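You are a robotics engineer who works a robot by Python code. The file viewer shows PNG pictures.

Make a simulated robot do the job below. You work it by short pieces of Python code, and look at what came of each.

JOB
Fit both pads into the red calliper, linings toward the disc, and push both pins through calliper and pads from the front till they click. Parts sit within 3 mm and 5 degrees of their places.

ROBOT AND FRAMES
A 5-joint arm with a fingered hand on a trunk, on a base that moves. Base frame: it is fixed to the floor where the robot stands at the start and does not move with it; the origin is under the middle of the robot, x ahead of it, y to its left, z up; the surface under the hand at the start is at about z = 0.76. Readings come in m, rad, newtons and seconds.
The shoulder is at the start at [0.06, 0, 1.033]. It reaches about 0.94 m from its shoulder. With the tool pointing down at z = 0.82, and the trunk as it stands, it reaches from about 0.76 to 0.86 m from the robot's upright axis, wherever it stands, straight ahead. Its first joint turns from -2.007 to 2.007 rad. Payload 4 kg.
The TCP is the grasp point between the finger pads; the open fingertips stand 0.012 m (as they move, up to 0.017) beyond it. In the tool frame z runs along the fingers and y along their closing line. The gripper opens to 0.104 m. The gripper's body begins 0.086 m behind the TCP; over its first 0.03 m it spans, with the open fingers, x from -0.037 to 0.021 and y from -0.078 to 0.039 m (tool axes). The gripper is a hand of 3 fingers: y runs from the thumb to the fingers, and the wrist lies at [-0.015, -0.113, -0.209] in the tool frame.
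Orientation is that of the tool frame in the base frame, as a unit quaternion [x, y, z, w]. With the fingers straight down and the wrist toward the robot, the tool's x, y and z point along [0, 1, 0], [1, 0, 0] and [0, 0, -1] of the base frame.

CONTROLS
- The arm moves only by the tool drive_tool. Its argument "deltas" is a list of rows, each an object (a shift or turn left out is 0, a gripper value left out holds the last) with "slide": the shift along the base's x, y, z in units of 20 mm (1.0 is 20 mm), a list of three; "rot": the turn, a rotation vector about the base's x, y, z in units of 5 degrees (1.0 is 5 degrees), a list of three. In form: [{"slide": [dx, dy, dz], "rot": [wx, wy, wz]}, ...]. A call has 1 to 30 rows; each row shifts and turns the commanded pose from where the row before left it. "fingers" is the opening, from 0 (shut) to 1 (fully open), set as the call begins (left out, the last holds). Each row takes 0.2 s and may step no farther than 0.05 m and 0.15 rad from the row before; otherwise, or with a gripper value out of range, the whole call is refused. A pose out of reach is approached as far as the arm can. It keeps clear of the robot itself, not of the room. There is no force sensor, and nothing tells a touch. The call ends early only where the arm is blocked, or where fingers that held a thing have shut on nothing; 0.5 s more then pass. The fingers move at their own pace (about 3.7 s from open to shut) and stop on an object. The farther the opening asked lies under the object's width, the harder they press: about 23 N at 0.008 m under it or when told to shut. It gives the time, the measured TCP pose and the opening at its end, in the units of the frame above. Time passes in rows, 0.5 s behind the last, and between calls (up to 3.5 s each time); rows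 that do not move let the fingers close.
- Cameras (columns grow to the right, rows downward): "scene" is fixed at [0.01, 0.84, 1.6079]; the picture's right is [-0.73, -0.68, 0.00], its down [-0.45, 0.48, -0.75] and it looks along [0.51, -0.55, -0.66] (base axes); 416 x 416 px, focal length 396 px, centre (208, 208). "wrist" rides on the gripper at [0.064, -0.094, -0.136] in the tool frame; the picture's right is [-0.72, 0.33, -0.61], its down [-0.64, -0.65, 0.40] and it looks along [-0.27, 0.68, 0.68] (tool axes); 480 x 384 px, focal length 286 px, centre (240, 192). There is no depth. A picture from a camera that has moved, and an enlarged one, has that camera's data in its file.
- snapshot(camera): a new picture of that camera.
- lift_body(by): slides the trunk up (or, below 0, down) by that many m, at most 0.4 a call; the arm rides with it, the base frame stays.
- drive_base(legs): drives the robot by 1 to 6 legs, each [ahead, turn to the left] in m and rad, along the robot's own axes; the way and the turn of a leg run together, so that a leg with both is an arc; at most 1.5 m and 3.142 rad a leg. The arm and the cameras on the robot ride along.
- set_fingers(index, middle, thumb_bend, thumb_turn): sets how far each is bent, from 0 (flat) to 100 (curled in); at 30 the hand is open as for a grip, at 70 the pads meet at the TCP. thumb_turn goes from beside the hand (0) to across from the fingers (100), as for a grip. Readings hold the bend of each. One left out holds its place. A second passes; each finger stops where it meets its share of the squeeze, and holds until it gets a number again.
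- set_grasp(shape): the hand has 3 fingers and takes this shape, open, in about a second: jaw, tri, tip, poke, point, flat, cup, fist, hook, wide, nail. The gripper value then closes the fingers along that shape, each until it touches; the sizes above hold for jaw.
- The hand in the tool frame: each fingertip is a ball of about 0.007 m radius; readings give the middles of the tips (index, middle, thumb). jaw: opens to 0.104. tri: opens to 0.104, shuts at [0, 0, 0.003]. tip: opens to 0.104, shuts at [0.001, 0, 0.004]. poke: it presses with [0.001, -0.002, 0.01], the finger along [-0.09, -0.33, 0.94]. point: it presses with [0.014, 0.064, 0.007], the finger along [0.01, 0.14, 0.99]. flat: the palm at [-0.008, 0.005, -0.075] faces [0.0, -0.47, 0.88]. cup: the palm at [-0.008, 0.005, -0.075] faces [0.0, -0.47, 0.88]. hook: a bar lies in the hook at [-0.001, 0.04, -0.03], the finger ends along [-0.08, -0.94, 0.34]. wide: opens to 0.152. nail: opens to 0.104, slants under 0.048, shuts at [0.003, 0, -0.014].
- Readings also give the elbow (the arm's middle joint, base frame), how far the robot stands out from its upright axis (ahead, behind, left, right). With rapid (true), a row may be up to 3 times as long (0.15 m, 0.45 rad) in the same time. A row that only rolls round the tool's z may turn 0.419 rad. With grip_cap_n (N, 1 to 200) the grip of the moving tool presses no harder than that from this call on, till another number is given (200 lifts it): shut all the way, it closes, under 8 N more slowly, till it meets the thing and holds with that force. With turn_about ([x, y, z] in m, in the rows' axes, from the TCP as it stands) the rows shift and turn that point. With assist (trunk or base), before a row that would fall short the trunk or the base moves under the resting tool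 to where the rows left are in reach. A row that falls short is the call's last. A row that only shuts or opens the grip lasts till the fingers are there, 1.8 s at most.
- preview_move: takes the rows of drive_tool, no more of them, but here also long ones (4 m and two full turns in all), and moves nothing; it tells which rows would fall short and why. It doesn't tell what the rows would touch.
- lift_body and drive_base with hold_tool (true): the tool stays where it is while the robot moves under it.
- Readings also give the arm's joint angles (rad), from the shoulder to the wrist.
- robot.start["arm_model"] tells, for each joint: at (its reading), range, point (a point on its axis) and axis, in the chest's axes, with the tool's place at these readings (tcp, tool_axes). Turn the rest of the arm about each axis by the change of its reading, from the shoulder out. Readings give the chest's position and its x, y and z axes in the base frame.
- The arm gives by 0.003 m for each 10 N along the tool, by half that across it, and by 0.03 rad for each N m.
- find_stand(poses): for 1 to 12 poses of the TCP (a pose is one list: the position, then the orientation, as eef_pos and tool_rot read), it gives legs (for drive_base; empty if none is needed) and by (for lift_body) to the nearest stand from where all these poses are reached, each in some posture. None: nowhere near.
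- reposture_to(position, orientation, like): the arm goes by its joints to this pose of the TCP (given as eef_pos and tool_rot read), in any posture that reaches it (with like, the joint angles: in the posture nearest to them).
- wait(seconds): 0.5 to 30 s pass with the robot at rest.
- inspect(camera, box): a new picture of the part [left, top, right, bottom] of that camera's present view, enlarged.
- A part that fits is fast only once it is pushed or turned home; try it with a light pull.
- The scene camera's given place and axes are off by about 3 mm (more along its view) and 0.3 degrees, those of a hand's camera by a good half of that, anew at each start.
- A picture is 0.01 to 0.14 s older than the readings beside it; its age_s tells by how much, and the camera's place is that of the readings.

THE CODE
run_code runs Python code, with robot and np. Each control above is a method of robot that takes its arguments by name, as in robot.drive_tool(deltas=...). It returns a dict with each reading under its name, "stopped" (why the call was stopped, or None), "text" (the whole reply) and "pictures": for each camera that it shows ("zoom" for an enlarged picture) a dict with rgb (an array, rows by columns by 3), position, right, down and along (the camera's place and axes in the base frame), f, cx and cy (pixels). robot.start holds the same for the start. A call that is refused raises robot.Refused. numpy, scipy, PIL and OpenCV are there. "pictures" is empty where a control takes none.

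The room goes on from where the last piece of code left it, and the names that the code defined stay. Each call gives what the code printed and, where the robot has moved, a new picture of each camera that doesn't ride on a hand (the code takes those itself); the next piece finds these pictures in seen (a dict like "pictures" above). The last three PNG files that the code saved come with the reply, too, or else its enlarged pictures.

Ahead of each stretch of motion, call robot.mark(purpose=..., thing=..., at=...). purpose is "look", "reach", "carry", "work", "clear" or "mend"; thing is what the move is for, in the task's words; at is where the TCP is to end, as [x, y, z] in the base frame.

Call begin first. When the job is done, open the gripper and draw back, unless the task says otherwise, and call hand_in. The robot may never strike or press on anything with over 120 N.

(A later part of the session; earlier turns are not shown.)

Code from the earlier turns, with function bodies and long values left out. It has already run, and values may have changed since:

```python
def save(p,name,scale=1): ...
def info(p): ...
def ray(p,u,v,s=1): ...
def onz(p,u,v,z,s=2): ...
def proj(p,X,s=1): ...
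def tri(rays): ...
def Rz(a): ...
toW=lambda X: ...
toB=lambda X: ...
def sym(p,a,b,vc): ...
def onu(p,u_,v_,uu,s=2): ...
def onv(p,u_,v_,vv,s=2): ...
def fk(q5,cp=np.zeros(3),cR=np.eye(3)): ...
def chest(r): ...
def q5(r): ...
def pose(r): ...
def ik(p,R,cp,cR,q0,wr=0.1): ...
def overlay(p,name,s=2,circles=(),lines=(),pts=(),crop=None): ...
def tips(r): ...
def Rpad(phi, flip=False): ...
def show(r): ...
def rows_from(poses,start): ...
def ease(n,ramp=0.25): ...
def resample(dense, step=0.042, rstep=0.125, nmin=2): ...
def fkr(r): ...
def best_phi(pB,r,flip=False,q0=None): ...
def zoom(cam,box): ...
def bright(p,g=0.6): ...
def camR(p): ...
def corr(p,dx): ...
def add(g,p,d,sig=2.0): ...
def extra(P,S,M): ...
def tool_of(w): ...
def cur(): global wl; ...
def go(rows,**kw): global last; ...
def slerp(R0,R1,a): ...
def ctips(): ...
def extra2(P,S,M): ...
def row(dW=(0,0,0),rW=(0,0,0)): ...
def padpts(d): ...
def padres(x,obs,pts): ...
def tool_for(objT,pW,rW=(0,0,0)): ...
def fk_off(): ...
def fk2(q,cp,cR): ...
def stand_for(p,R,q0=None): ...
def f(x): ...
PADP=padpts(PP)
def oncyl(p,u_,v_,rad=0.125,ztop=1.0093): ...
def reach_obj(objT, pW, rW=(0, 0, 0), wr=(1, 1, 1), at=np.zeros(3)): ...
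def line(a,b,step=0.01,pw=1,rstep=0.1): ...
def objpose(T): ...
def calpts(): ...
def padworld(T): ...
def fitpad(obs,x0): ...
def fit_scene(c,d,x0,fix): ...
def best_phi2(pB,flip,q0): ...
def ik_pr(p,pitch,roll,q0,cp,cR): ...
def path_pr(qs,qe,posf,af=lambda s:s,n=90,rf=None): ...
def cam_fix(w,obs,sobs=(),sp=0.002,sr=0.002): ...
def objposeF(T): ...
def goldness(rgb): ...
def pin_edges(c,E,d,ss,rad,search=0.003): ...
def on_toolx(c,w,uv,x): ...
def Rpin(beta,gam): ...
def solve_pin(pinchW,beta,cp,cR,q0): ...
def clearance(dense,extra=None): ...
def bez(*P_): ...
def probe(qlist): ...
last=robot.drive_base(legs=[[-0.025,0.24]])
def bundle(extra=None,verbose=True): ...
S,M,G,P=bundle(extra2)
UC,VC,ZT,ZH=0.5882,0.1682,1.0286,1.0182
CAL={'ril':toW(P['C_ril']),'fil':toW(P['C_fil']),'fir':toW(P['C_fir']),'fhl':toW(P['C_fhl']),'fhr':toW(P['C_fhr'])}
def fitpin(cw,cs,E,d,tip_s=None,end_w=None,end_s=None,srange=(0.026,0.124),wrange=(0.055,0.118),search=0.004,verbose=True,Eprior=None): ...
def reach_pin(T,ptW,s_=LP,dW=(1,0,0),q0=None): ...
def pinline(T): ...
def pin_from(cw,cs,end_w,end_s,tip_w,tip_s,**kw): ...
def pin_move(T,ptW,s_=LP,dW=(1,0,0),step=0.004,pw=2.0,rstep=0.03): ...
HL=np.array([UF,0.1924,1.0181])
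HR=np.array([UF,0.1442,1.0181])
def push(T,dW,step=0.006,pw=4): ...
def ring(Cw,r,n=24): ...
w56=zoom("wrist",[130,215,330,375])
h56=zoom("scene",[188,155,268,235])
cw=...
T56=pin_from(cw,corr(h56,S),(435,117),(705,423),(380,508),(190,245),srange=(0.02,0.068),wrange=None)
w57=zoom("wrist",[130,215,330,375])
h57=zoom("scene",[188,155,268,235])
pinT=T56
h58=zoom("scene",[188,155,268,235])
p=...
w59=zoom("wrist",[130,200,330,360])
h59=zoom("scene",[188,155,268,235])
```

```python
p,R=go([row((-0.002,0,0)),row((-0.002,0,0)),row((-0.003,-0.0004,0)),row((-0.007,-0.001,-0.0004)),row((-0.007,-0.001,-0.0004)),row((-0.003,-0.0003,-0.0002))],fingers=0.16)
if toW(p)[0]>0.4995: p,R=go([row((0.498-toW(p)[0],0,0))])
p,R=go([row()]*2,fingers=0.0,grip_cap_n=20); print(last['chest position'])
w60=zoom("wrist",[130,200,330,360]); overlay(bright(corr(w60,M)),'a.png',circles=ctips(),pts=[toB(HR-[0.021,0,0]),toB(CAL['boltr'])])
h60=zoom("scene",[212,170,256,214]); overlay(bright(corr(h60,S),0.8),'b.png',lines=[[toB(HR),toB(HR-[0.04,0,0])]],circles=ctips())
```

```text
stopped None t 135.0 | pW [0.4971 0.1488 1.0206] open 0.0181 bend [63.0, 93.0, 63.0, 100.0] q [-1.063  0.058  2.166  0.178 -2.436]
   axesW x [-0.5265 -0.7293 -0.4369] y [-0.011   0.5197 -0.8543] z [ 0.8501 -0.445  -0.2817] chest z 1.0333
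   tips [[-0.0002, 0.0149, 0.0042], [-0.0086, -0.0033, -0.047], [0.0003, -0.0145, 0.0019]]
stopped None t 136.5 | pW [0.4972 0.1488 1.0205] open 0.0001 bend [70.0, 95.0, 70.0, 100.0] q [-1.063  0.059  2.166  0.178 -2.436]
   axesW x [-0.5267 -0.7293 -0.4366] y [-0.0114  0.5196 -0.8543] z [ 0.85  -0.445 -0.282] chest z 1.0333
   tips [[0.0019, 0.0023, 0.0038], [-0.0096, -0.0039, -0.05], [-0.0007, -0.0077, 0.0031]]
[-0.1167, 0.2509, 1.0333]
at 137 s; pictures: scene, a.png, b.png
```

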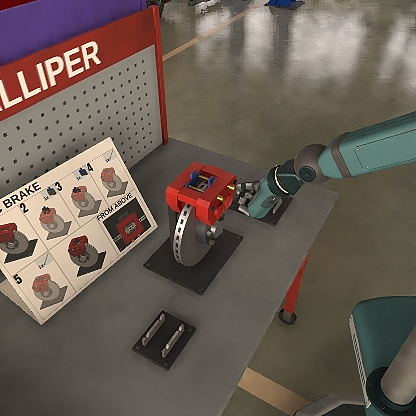

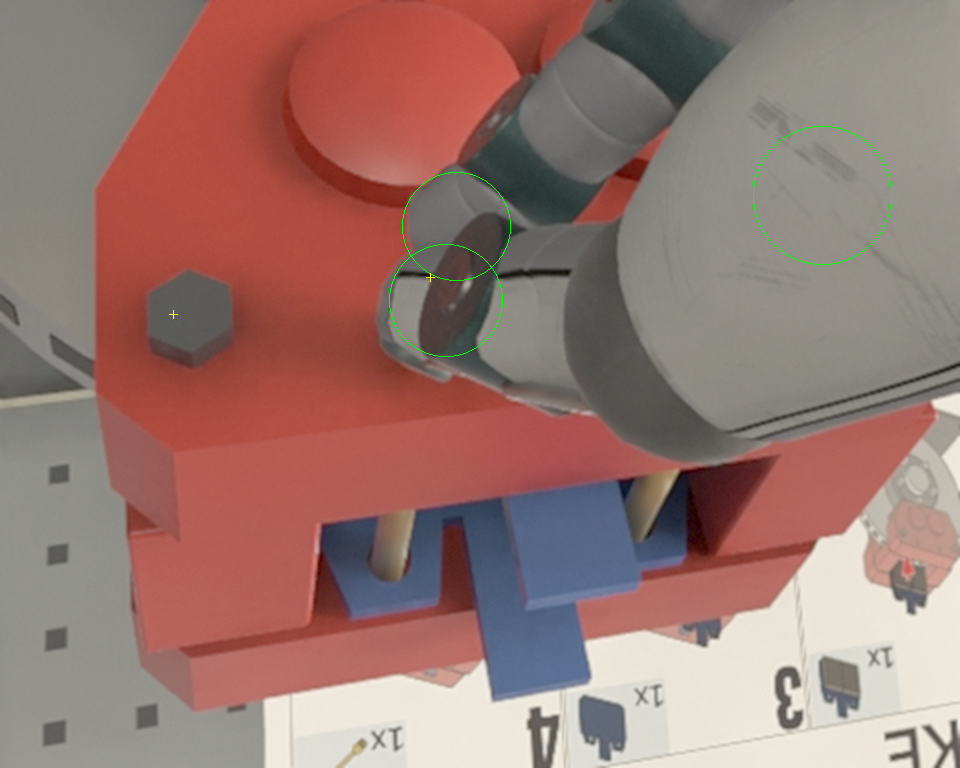

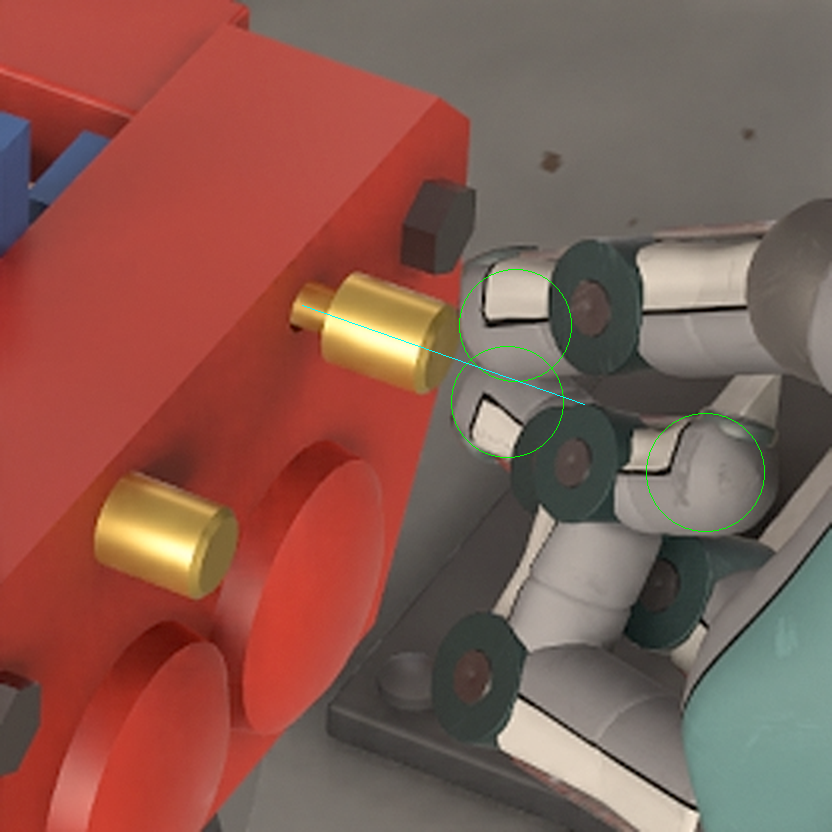

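```python
BX=[210,175,242,207]
p,R=go([row((0.002,0,-0.0015))]+[row((d,0,0)) for d in (0.004,0.004,0.004,0.0025,0.0015)]); print(last['chest position'])
h61=zoom("scene",BX); overlay(bright(corr(h61,S),0.8),'a.png',lines=[ring(HL,0.0055),ring(HR,0.0055)])
p,R=go([row((0.002,0,0)),row((0.002,0,0))]); print(last['chest position'])
h62=zoom("scene",BX); overlay(bright(corr(h62,S),0.8),'b.png',lines=[ring(HL,0.0055),ring(HR,0.0055)])
```

```text
stopped None t 138.7 | pW [0.5073 0.1473 1.0184] open 0.0001 bend [70.0, 100.0, 71.0, 100.0] q [-1.061  0.098  2.126  0.182 -2.433]
   axesW x [-0.5313 -0.7259 -0.4369] y [-0.0112  0.5216 -0.8531] z [ 0.8471 -0.4483 -0.2853] chest z 1.031
   tips [[0.0023, 0.0044, 0.0041], [-0.0088, -0.0012, -0.0577], [0.0001, -0.0046, 0.0019]]
[-0.1201, 0.2501, 1.031]
stopped None t 139.6 | pW [0.5075 0.1474 1.0184] open 0.0001 bend [69.0, 100.0, 71.0, 100.0] q [-1.061  0.103  2.122  0.182 -2.433]
   axesW x [-0.5312 -0.7258 -0.4371] y [-0.011   0.5217 -0.8531] z [ 0.8472 -0.4483 -0.2851] chest z 1.0322
   tips [[0.0023, 0.0044, 0.0041], [-0.0088, -0.0012, -0.0577], [0.0001, -0.0046, 0.0019]]
[-0.1204, 0.2503, 1.0322]
at 140 s; pictures: scene, a.png, b.png
```

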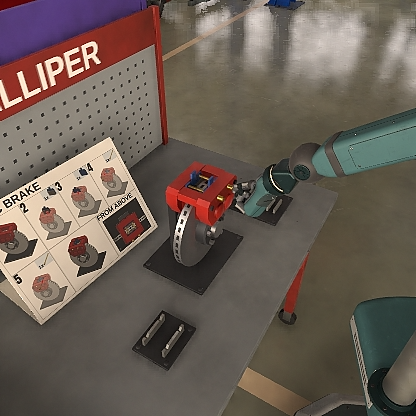

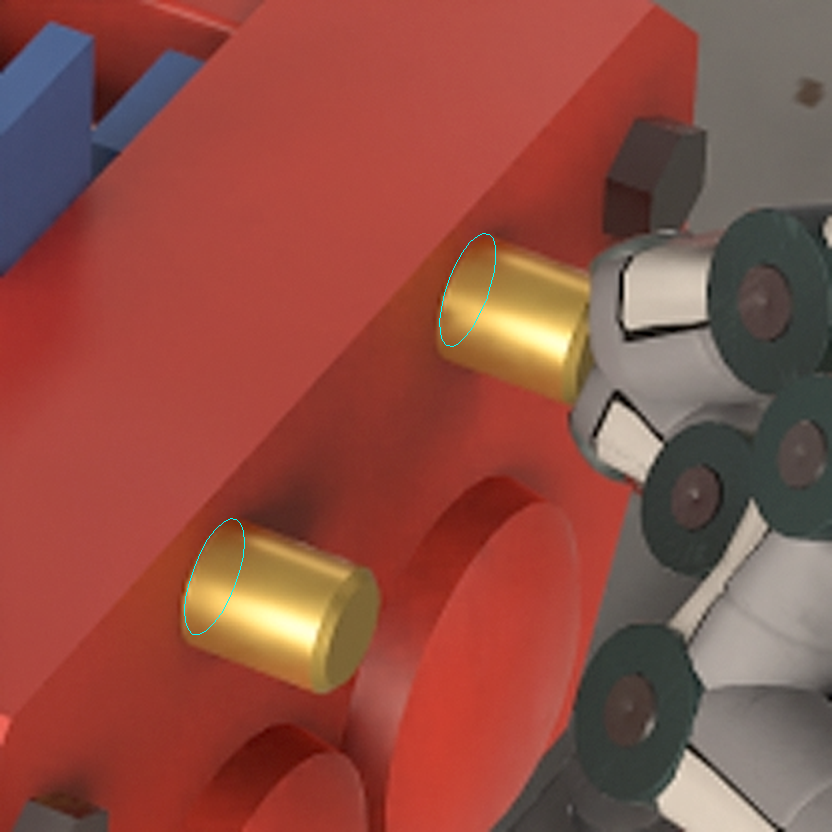

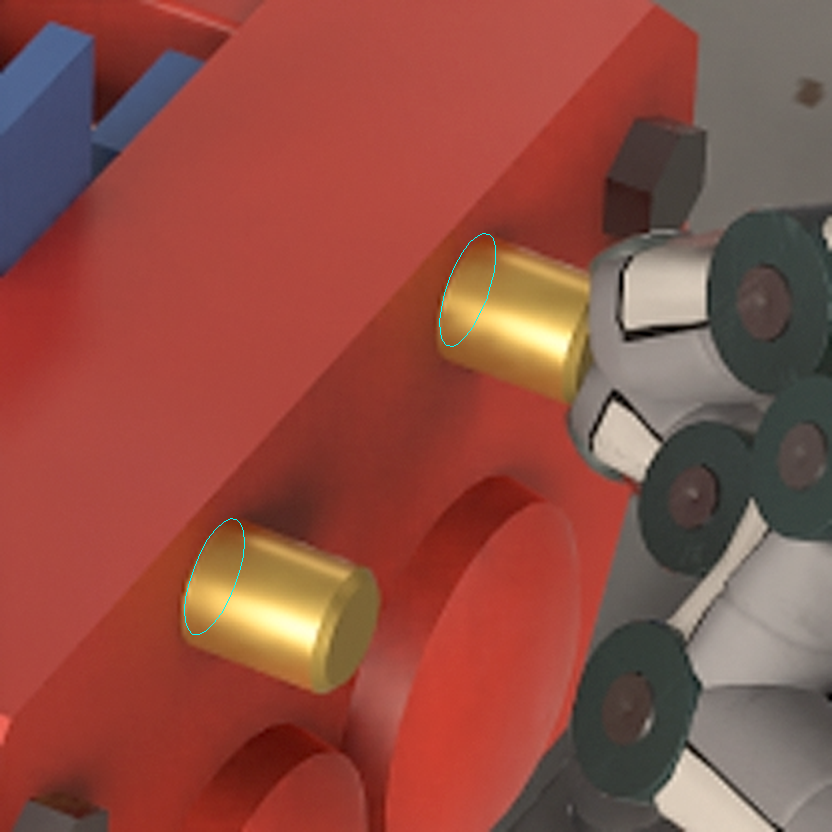

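```python
p,R=go([row((-0.005,0,0)),row((-0.005,0,0)),row((-0.0027,0.0003,0.0003))])
p,R=go([row()]*4+[row((d,0,0)) for d in (0.003,0.005,0.003)],fingers=0.17,grip_cap_n=5)
w63=zoom("wrist",[130,200,330,360]); overlay(bright(corr(w63,M)),'c.png',circles=ctips())
h63=zoom("scene",BX); overlay(bright(corr(h63,S),0.8),'a.png',lines=[ring(HL,0.0055),ring(HR,0.0055)])
```

```text
stopped None t 140.7 | pW [0.5064 0.1457 1.0197] open 0.0001 bend [70.0, 100.0, 70.0, 100.0] q [-1.061  0.087  2.138  0.18  -2.435]
   axesW x [-0.5286 -0.7279 -0.4366] y [-0.0091  0.5192 -0.8546] z [ 0.8488 -0.4478 -0.2811] chest z 1.0326
   tips [[0.0023, 0.0044, 0.0041], [-0.0088, -0.0012, -0.0577], [-0.0023, -0.0042, 0.0015]]
stopped None t 143.1 | pW [0.5173 0.1455 1.0172] open 0.0195 bend [63.0, 93.0, 63.0, 100.0] q [-1.061  0.12   2.1    0.183 -2.435]
   axesW x [-0.5272 -0.7286 -0.4373] y [-0.0108  0.5203 -0.8539] z [ 0.8497 -0.4455 -0.2822] chest z 1.0326
   tips [[-0.0003, 0.0159, 0.0041], [-0.0088, -0.0038, -0.047], [-0.0002, -0.0168, 0.0027]]
at 143 s; pictures: scene, c.png, a.png
```

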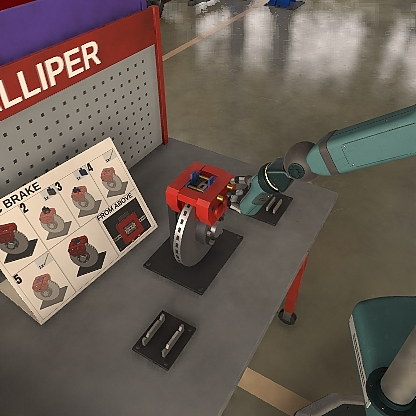

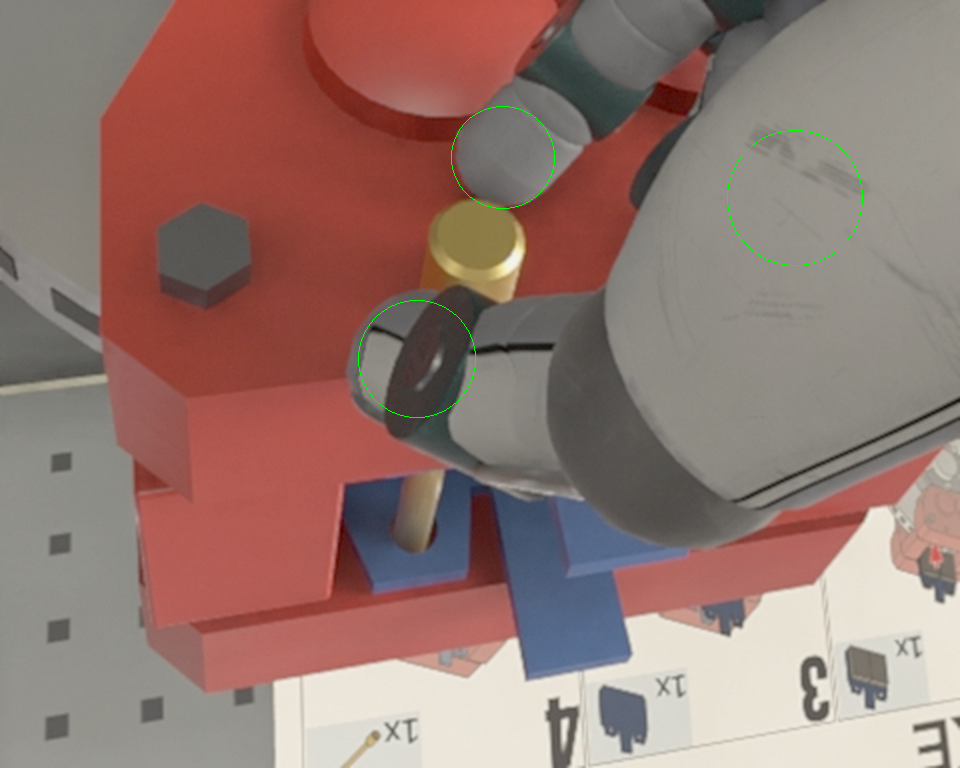

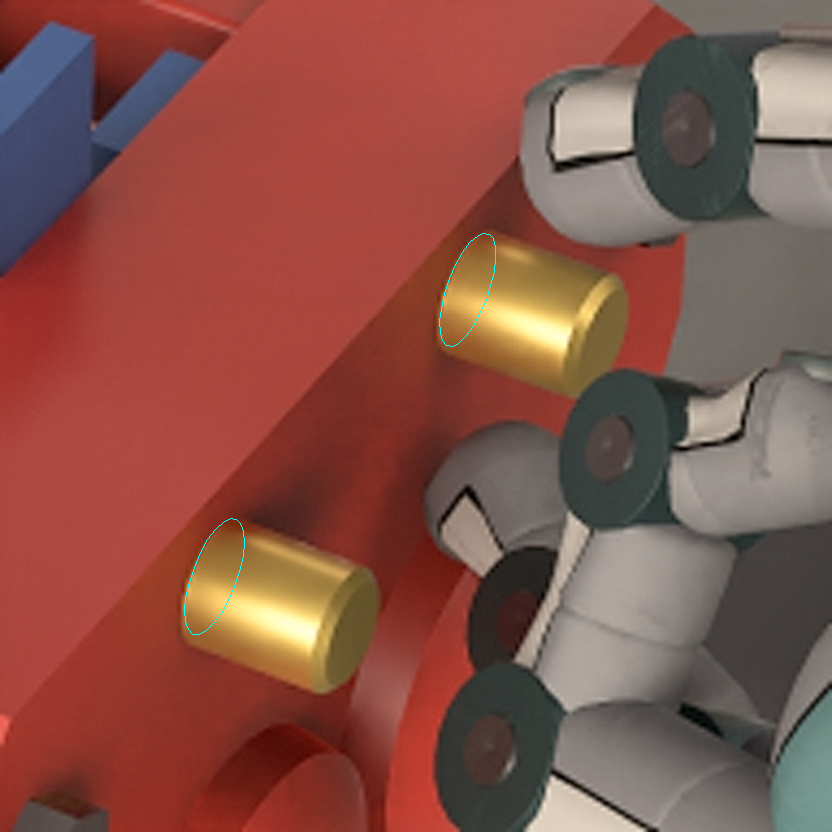

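```python
p,R=go([row((0,0.002,0.0005))]+[row()]*7+[row((-0.002,0,0)),row((-0.003,0,0))],fingers=0.0,grip_cap_n=5); print(last['chest position'])
h64=zoom("scene",BX); overlay(bright(corr(h64,S),0.8),'a.png',lines=[ring(HL,0.0055),ring(HR,0.0055)])
```

```text
stopped None t 145.5 | pW [0.5142 0.1486 1.0195] open 0.0062 bend [67.0, 97.0, 67.0, 100.0] q [-1.066  0.106  2.114  0.18  -2.433]
   axesW x [-0.5251 -0.7287 -0.4396] y [-0.0092  0.5214 -0.8532] z [ 0.851  -0.444  -0.2806] chest z 1.0334
   tips [[0.0014, 0.0092, 0.0036], [-0.0091, -0.0041, -0.053], [-0.0013, -0.0139, 0.0032]]
[-0.1169, 0.2523, 1.0334]
at 145 s; pictures: scene, a.png
```

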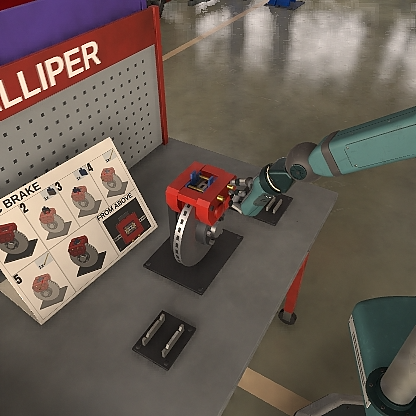

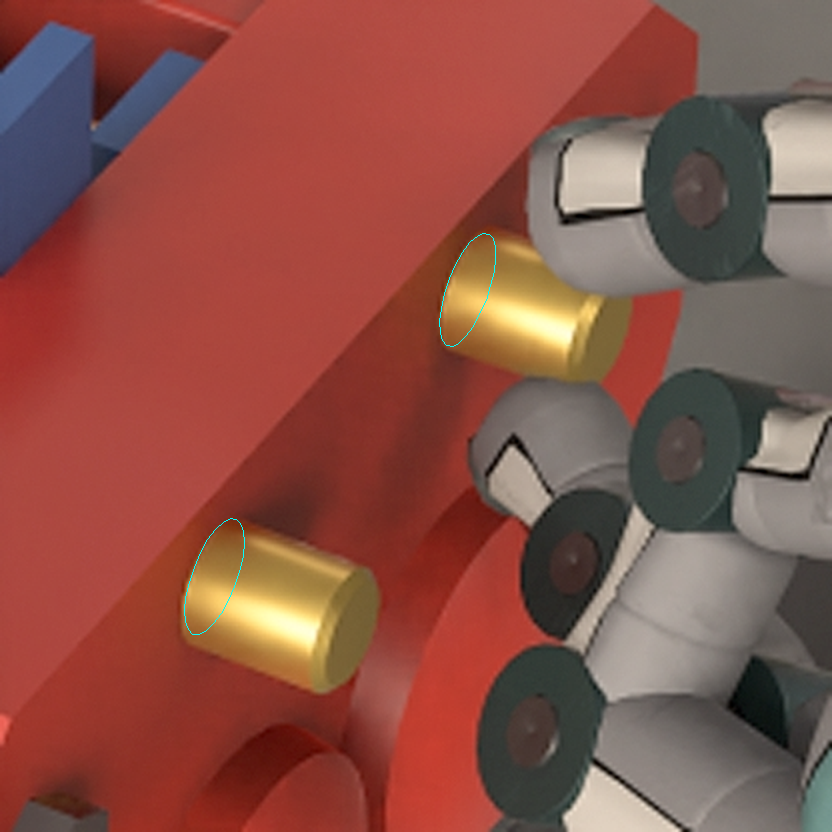

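```python
p,R=go([row((-0.002,0,0)),row((-0.003,0,0)),row((-0.005,0,0)),row((-0.005,0,0))])
h65=zoom("scene",BX); overlay(bright(corr(h65,S),0.8),'a.png',lines=[ring(HL,0.0055),ring(HR,0.0055),ring(HL-[0.014,0,0],0.0046),ring(HR-[0.014,0,0],0.0046)])
```

```text
stopped stopped in row 4: the held thing left the tool; the commanded pose is now the measured one t 146.9 | pW [0.4963 0.1487 1.0207] open 0.0 bend [69.0, 93.0, 70.0, 100.0] q [-1.065  0.061  2.166  0.176 -2.433]
   axesW x [-0.5272 -0.7288 -0.4369] y [-0.0102  0.5196 -0.8543] z [ 0.8497 -0.4459 -0.2814] chest z 1.0333
   tips [[0.0008, 0.0057, 0.0043], [-0.0096, -0.0047, -0.0477], [-0.0002, -0.0078, 0.0028]]
    ['stopped in row 4: the held thing left the tool; the commanded pose is now the measured one']
at 147 s; pictures: scene, a.png
```

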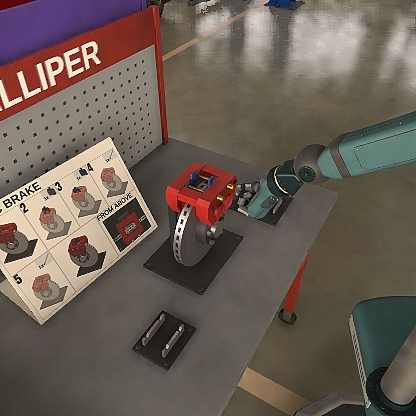

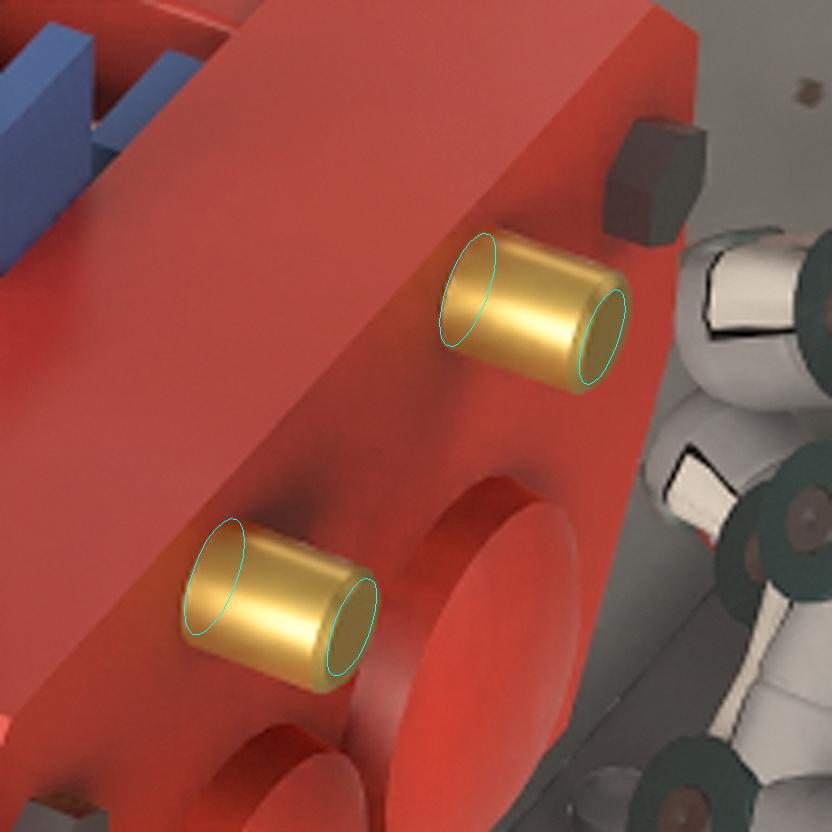

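```python
cp,cR=chest(last); qs=q5(last); ps_,_=fk2(qs,cp,cR); pa=toB([0.42,0.148,1.11])
robot.mark(purpose="clear",thing="calliper",at=pa.tolist())
dense,Qs=path_pr(qs,qs,bez(ps_,toB([0.435,0.148,1.03]),pa),n=30); print(Qs.min(0),Qs.max(0))
rows=rows_from(resample(dense,step=0.012),dense[0]); pv=robot.preview_move(deltas=rows); assert pv['text'].startswith('every'),pv['text']
p,R=go(rows,fingers=1.0,grip_cap_n=200)
h66=zoom("scene",[180,160,244,224]); overlay(bright(corr(h66,S),0.8),'a.png',lines=[ring(HL-[0.014,0,0],0.0046),ring(HR-[0.014,0,0],0.0046)],pts=[toB(np.array([0.5667,VC,ZH])+Rz(np.pi)@PADP[k]) for k in ('tfr','tbr','tbl','tfl')]+[toB(np.array([0.6097,VC,ZH])+PADP[k]) for k in ('tfr','tbr','tbl','tfl')])
save(bright(wl),'b.png',2)
```

```text
[-1.065  -0.2798  2.166   0.176  -2.433 ] [-1.048   0.061   2.2793  0.4555 -2.433 ]
stopped None t 150.0 | pW [0.4193 0.1463 1.1103] open 0.0984 bend [30.0, 93.0, 34.0, 97.0] q [-1.047 -0.279  2.229  0.454 -2.44 ]
   axesW x [-0.5348 -0.7246 -0.4346] y [-0.0054  0.5173 -0.8558] z [ 0.845  -0.4553 -0.2806] chest z 1.0333
   tips [[0.0006, 0.058, 0.0021], [-0.0099, -0.0045, -0.0469], [0.0007, -0.0598, 0.0029]]
at 150 s; pictures: scene, a.png, b.png
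```

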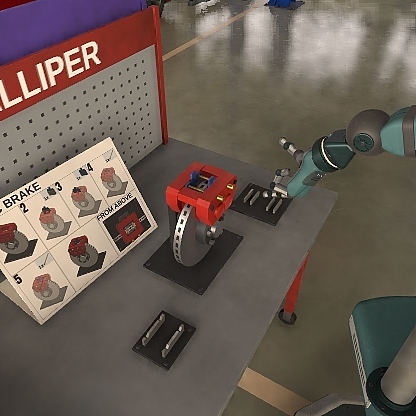

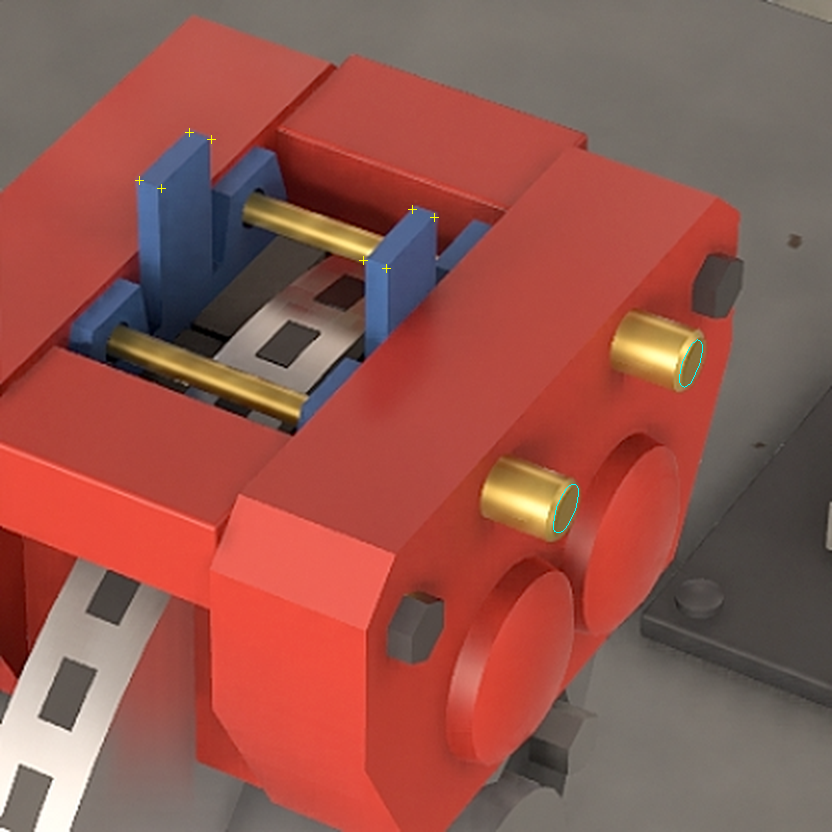

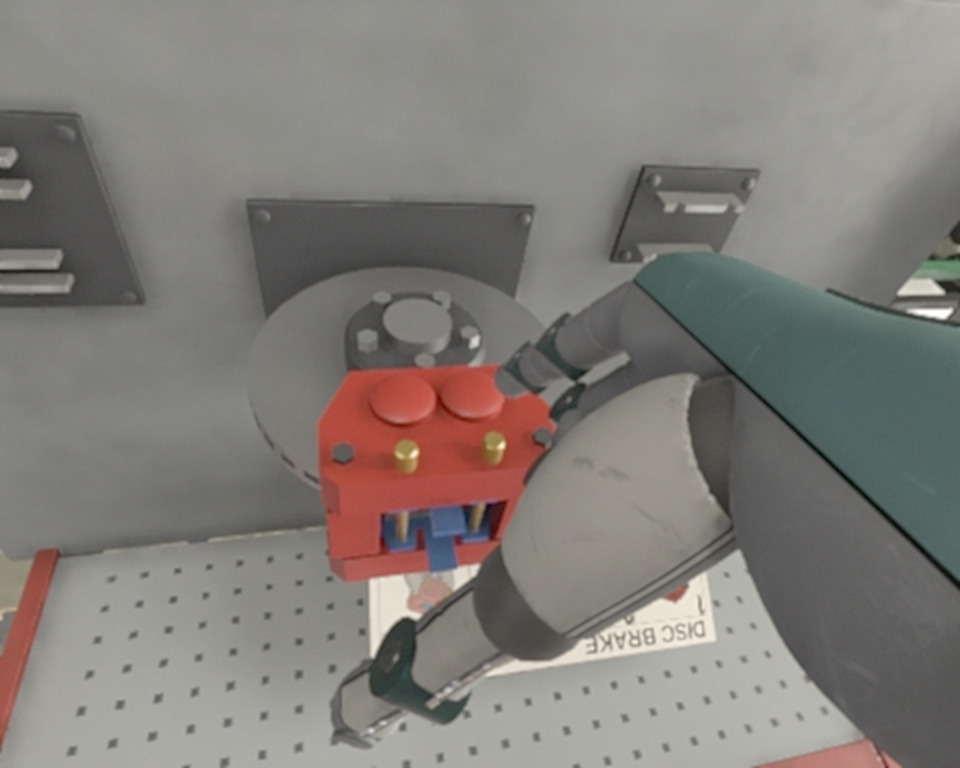

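Request:
hand_in()

```text
Handed in.
```

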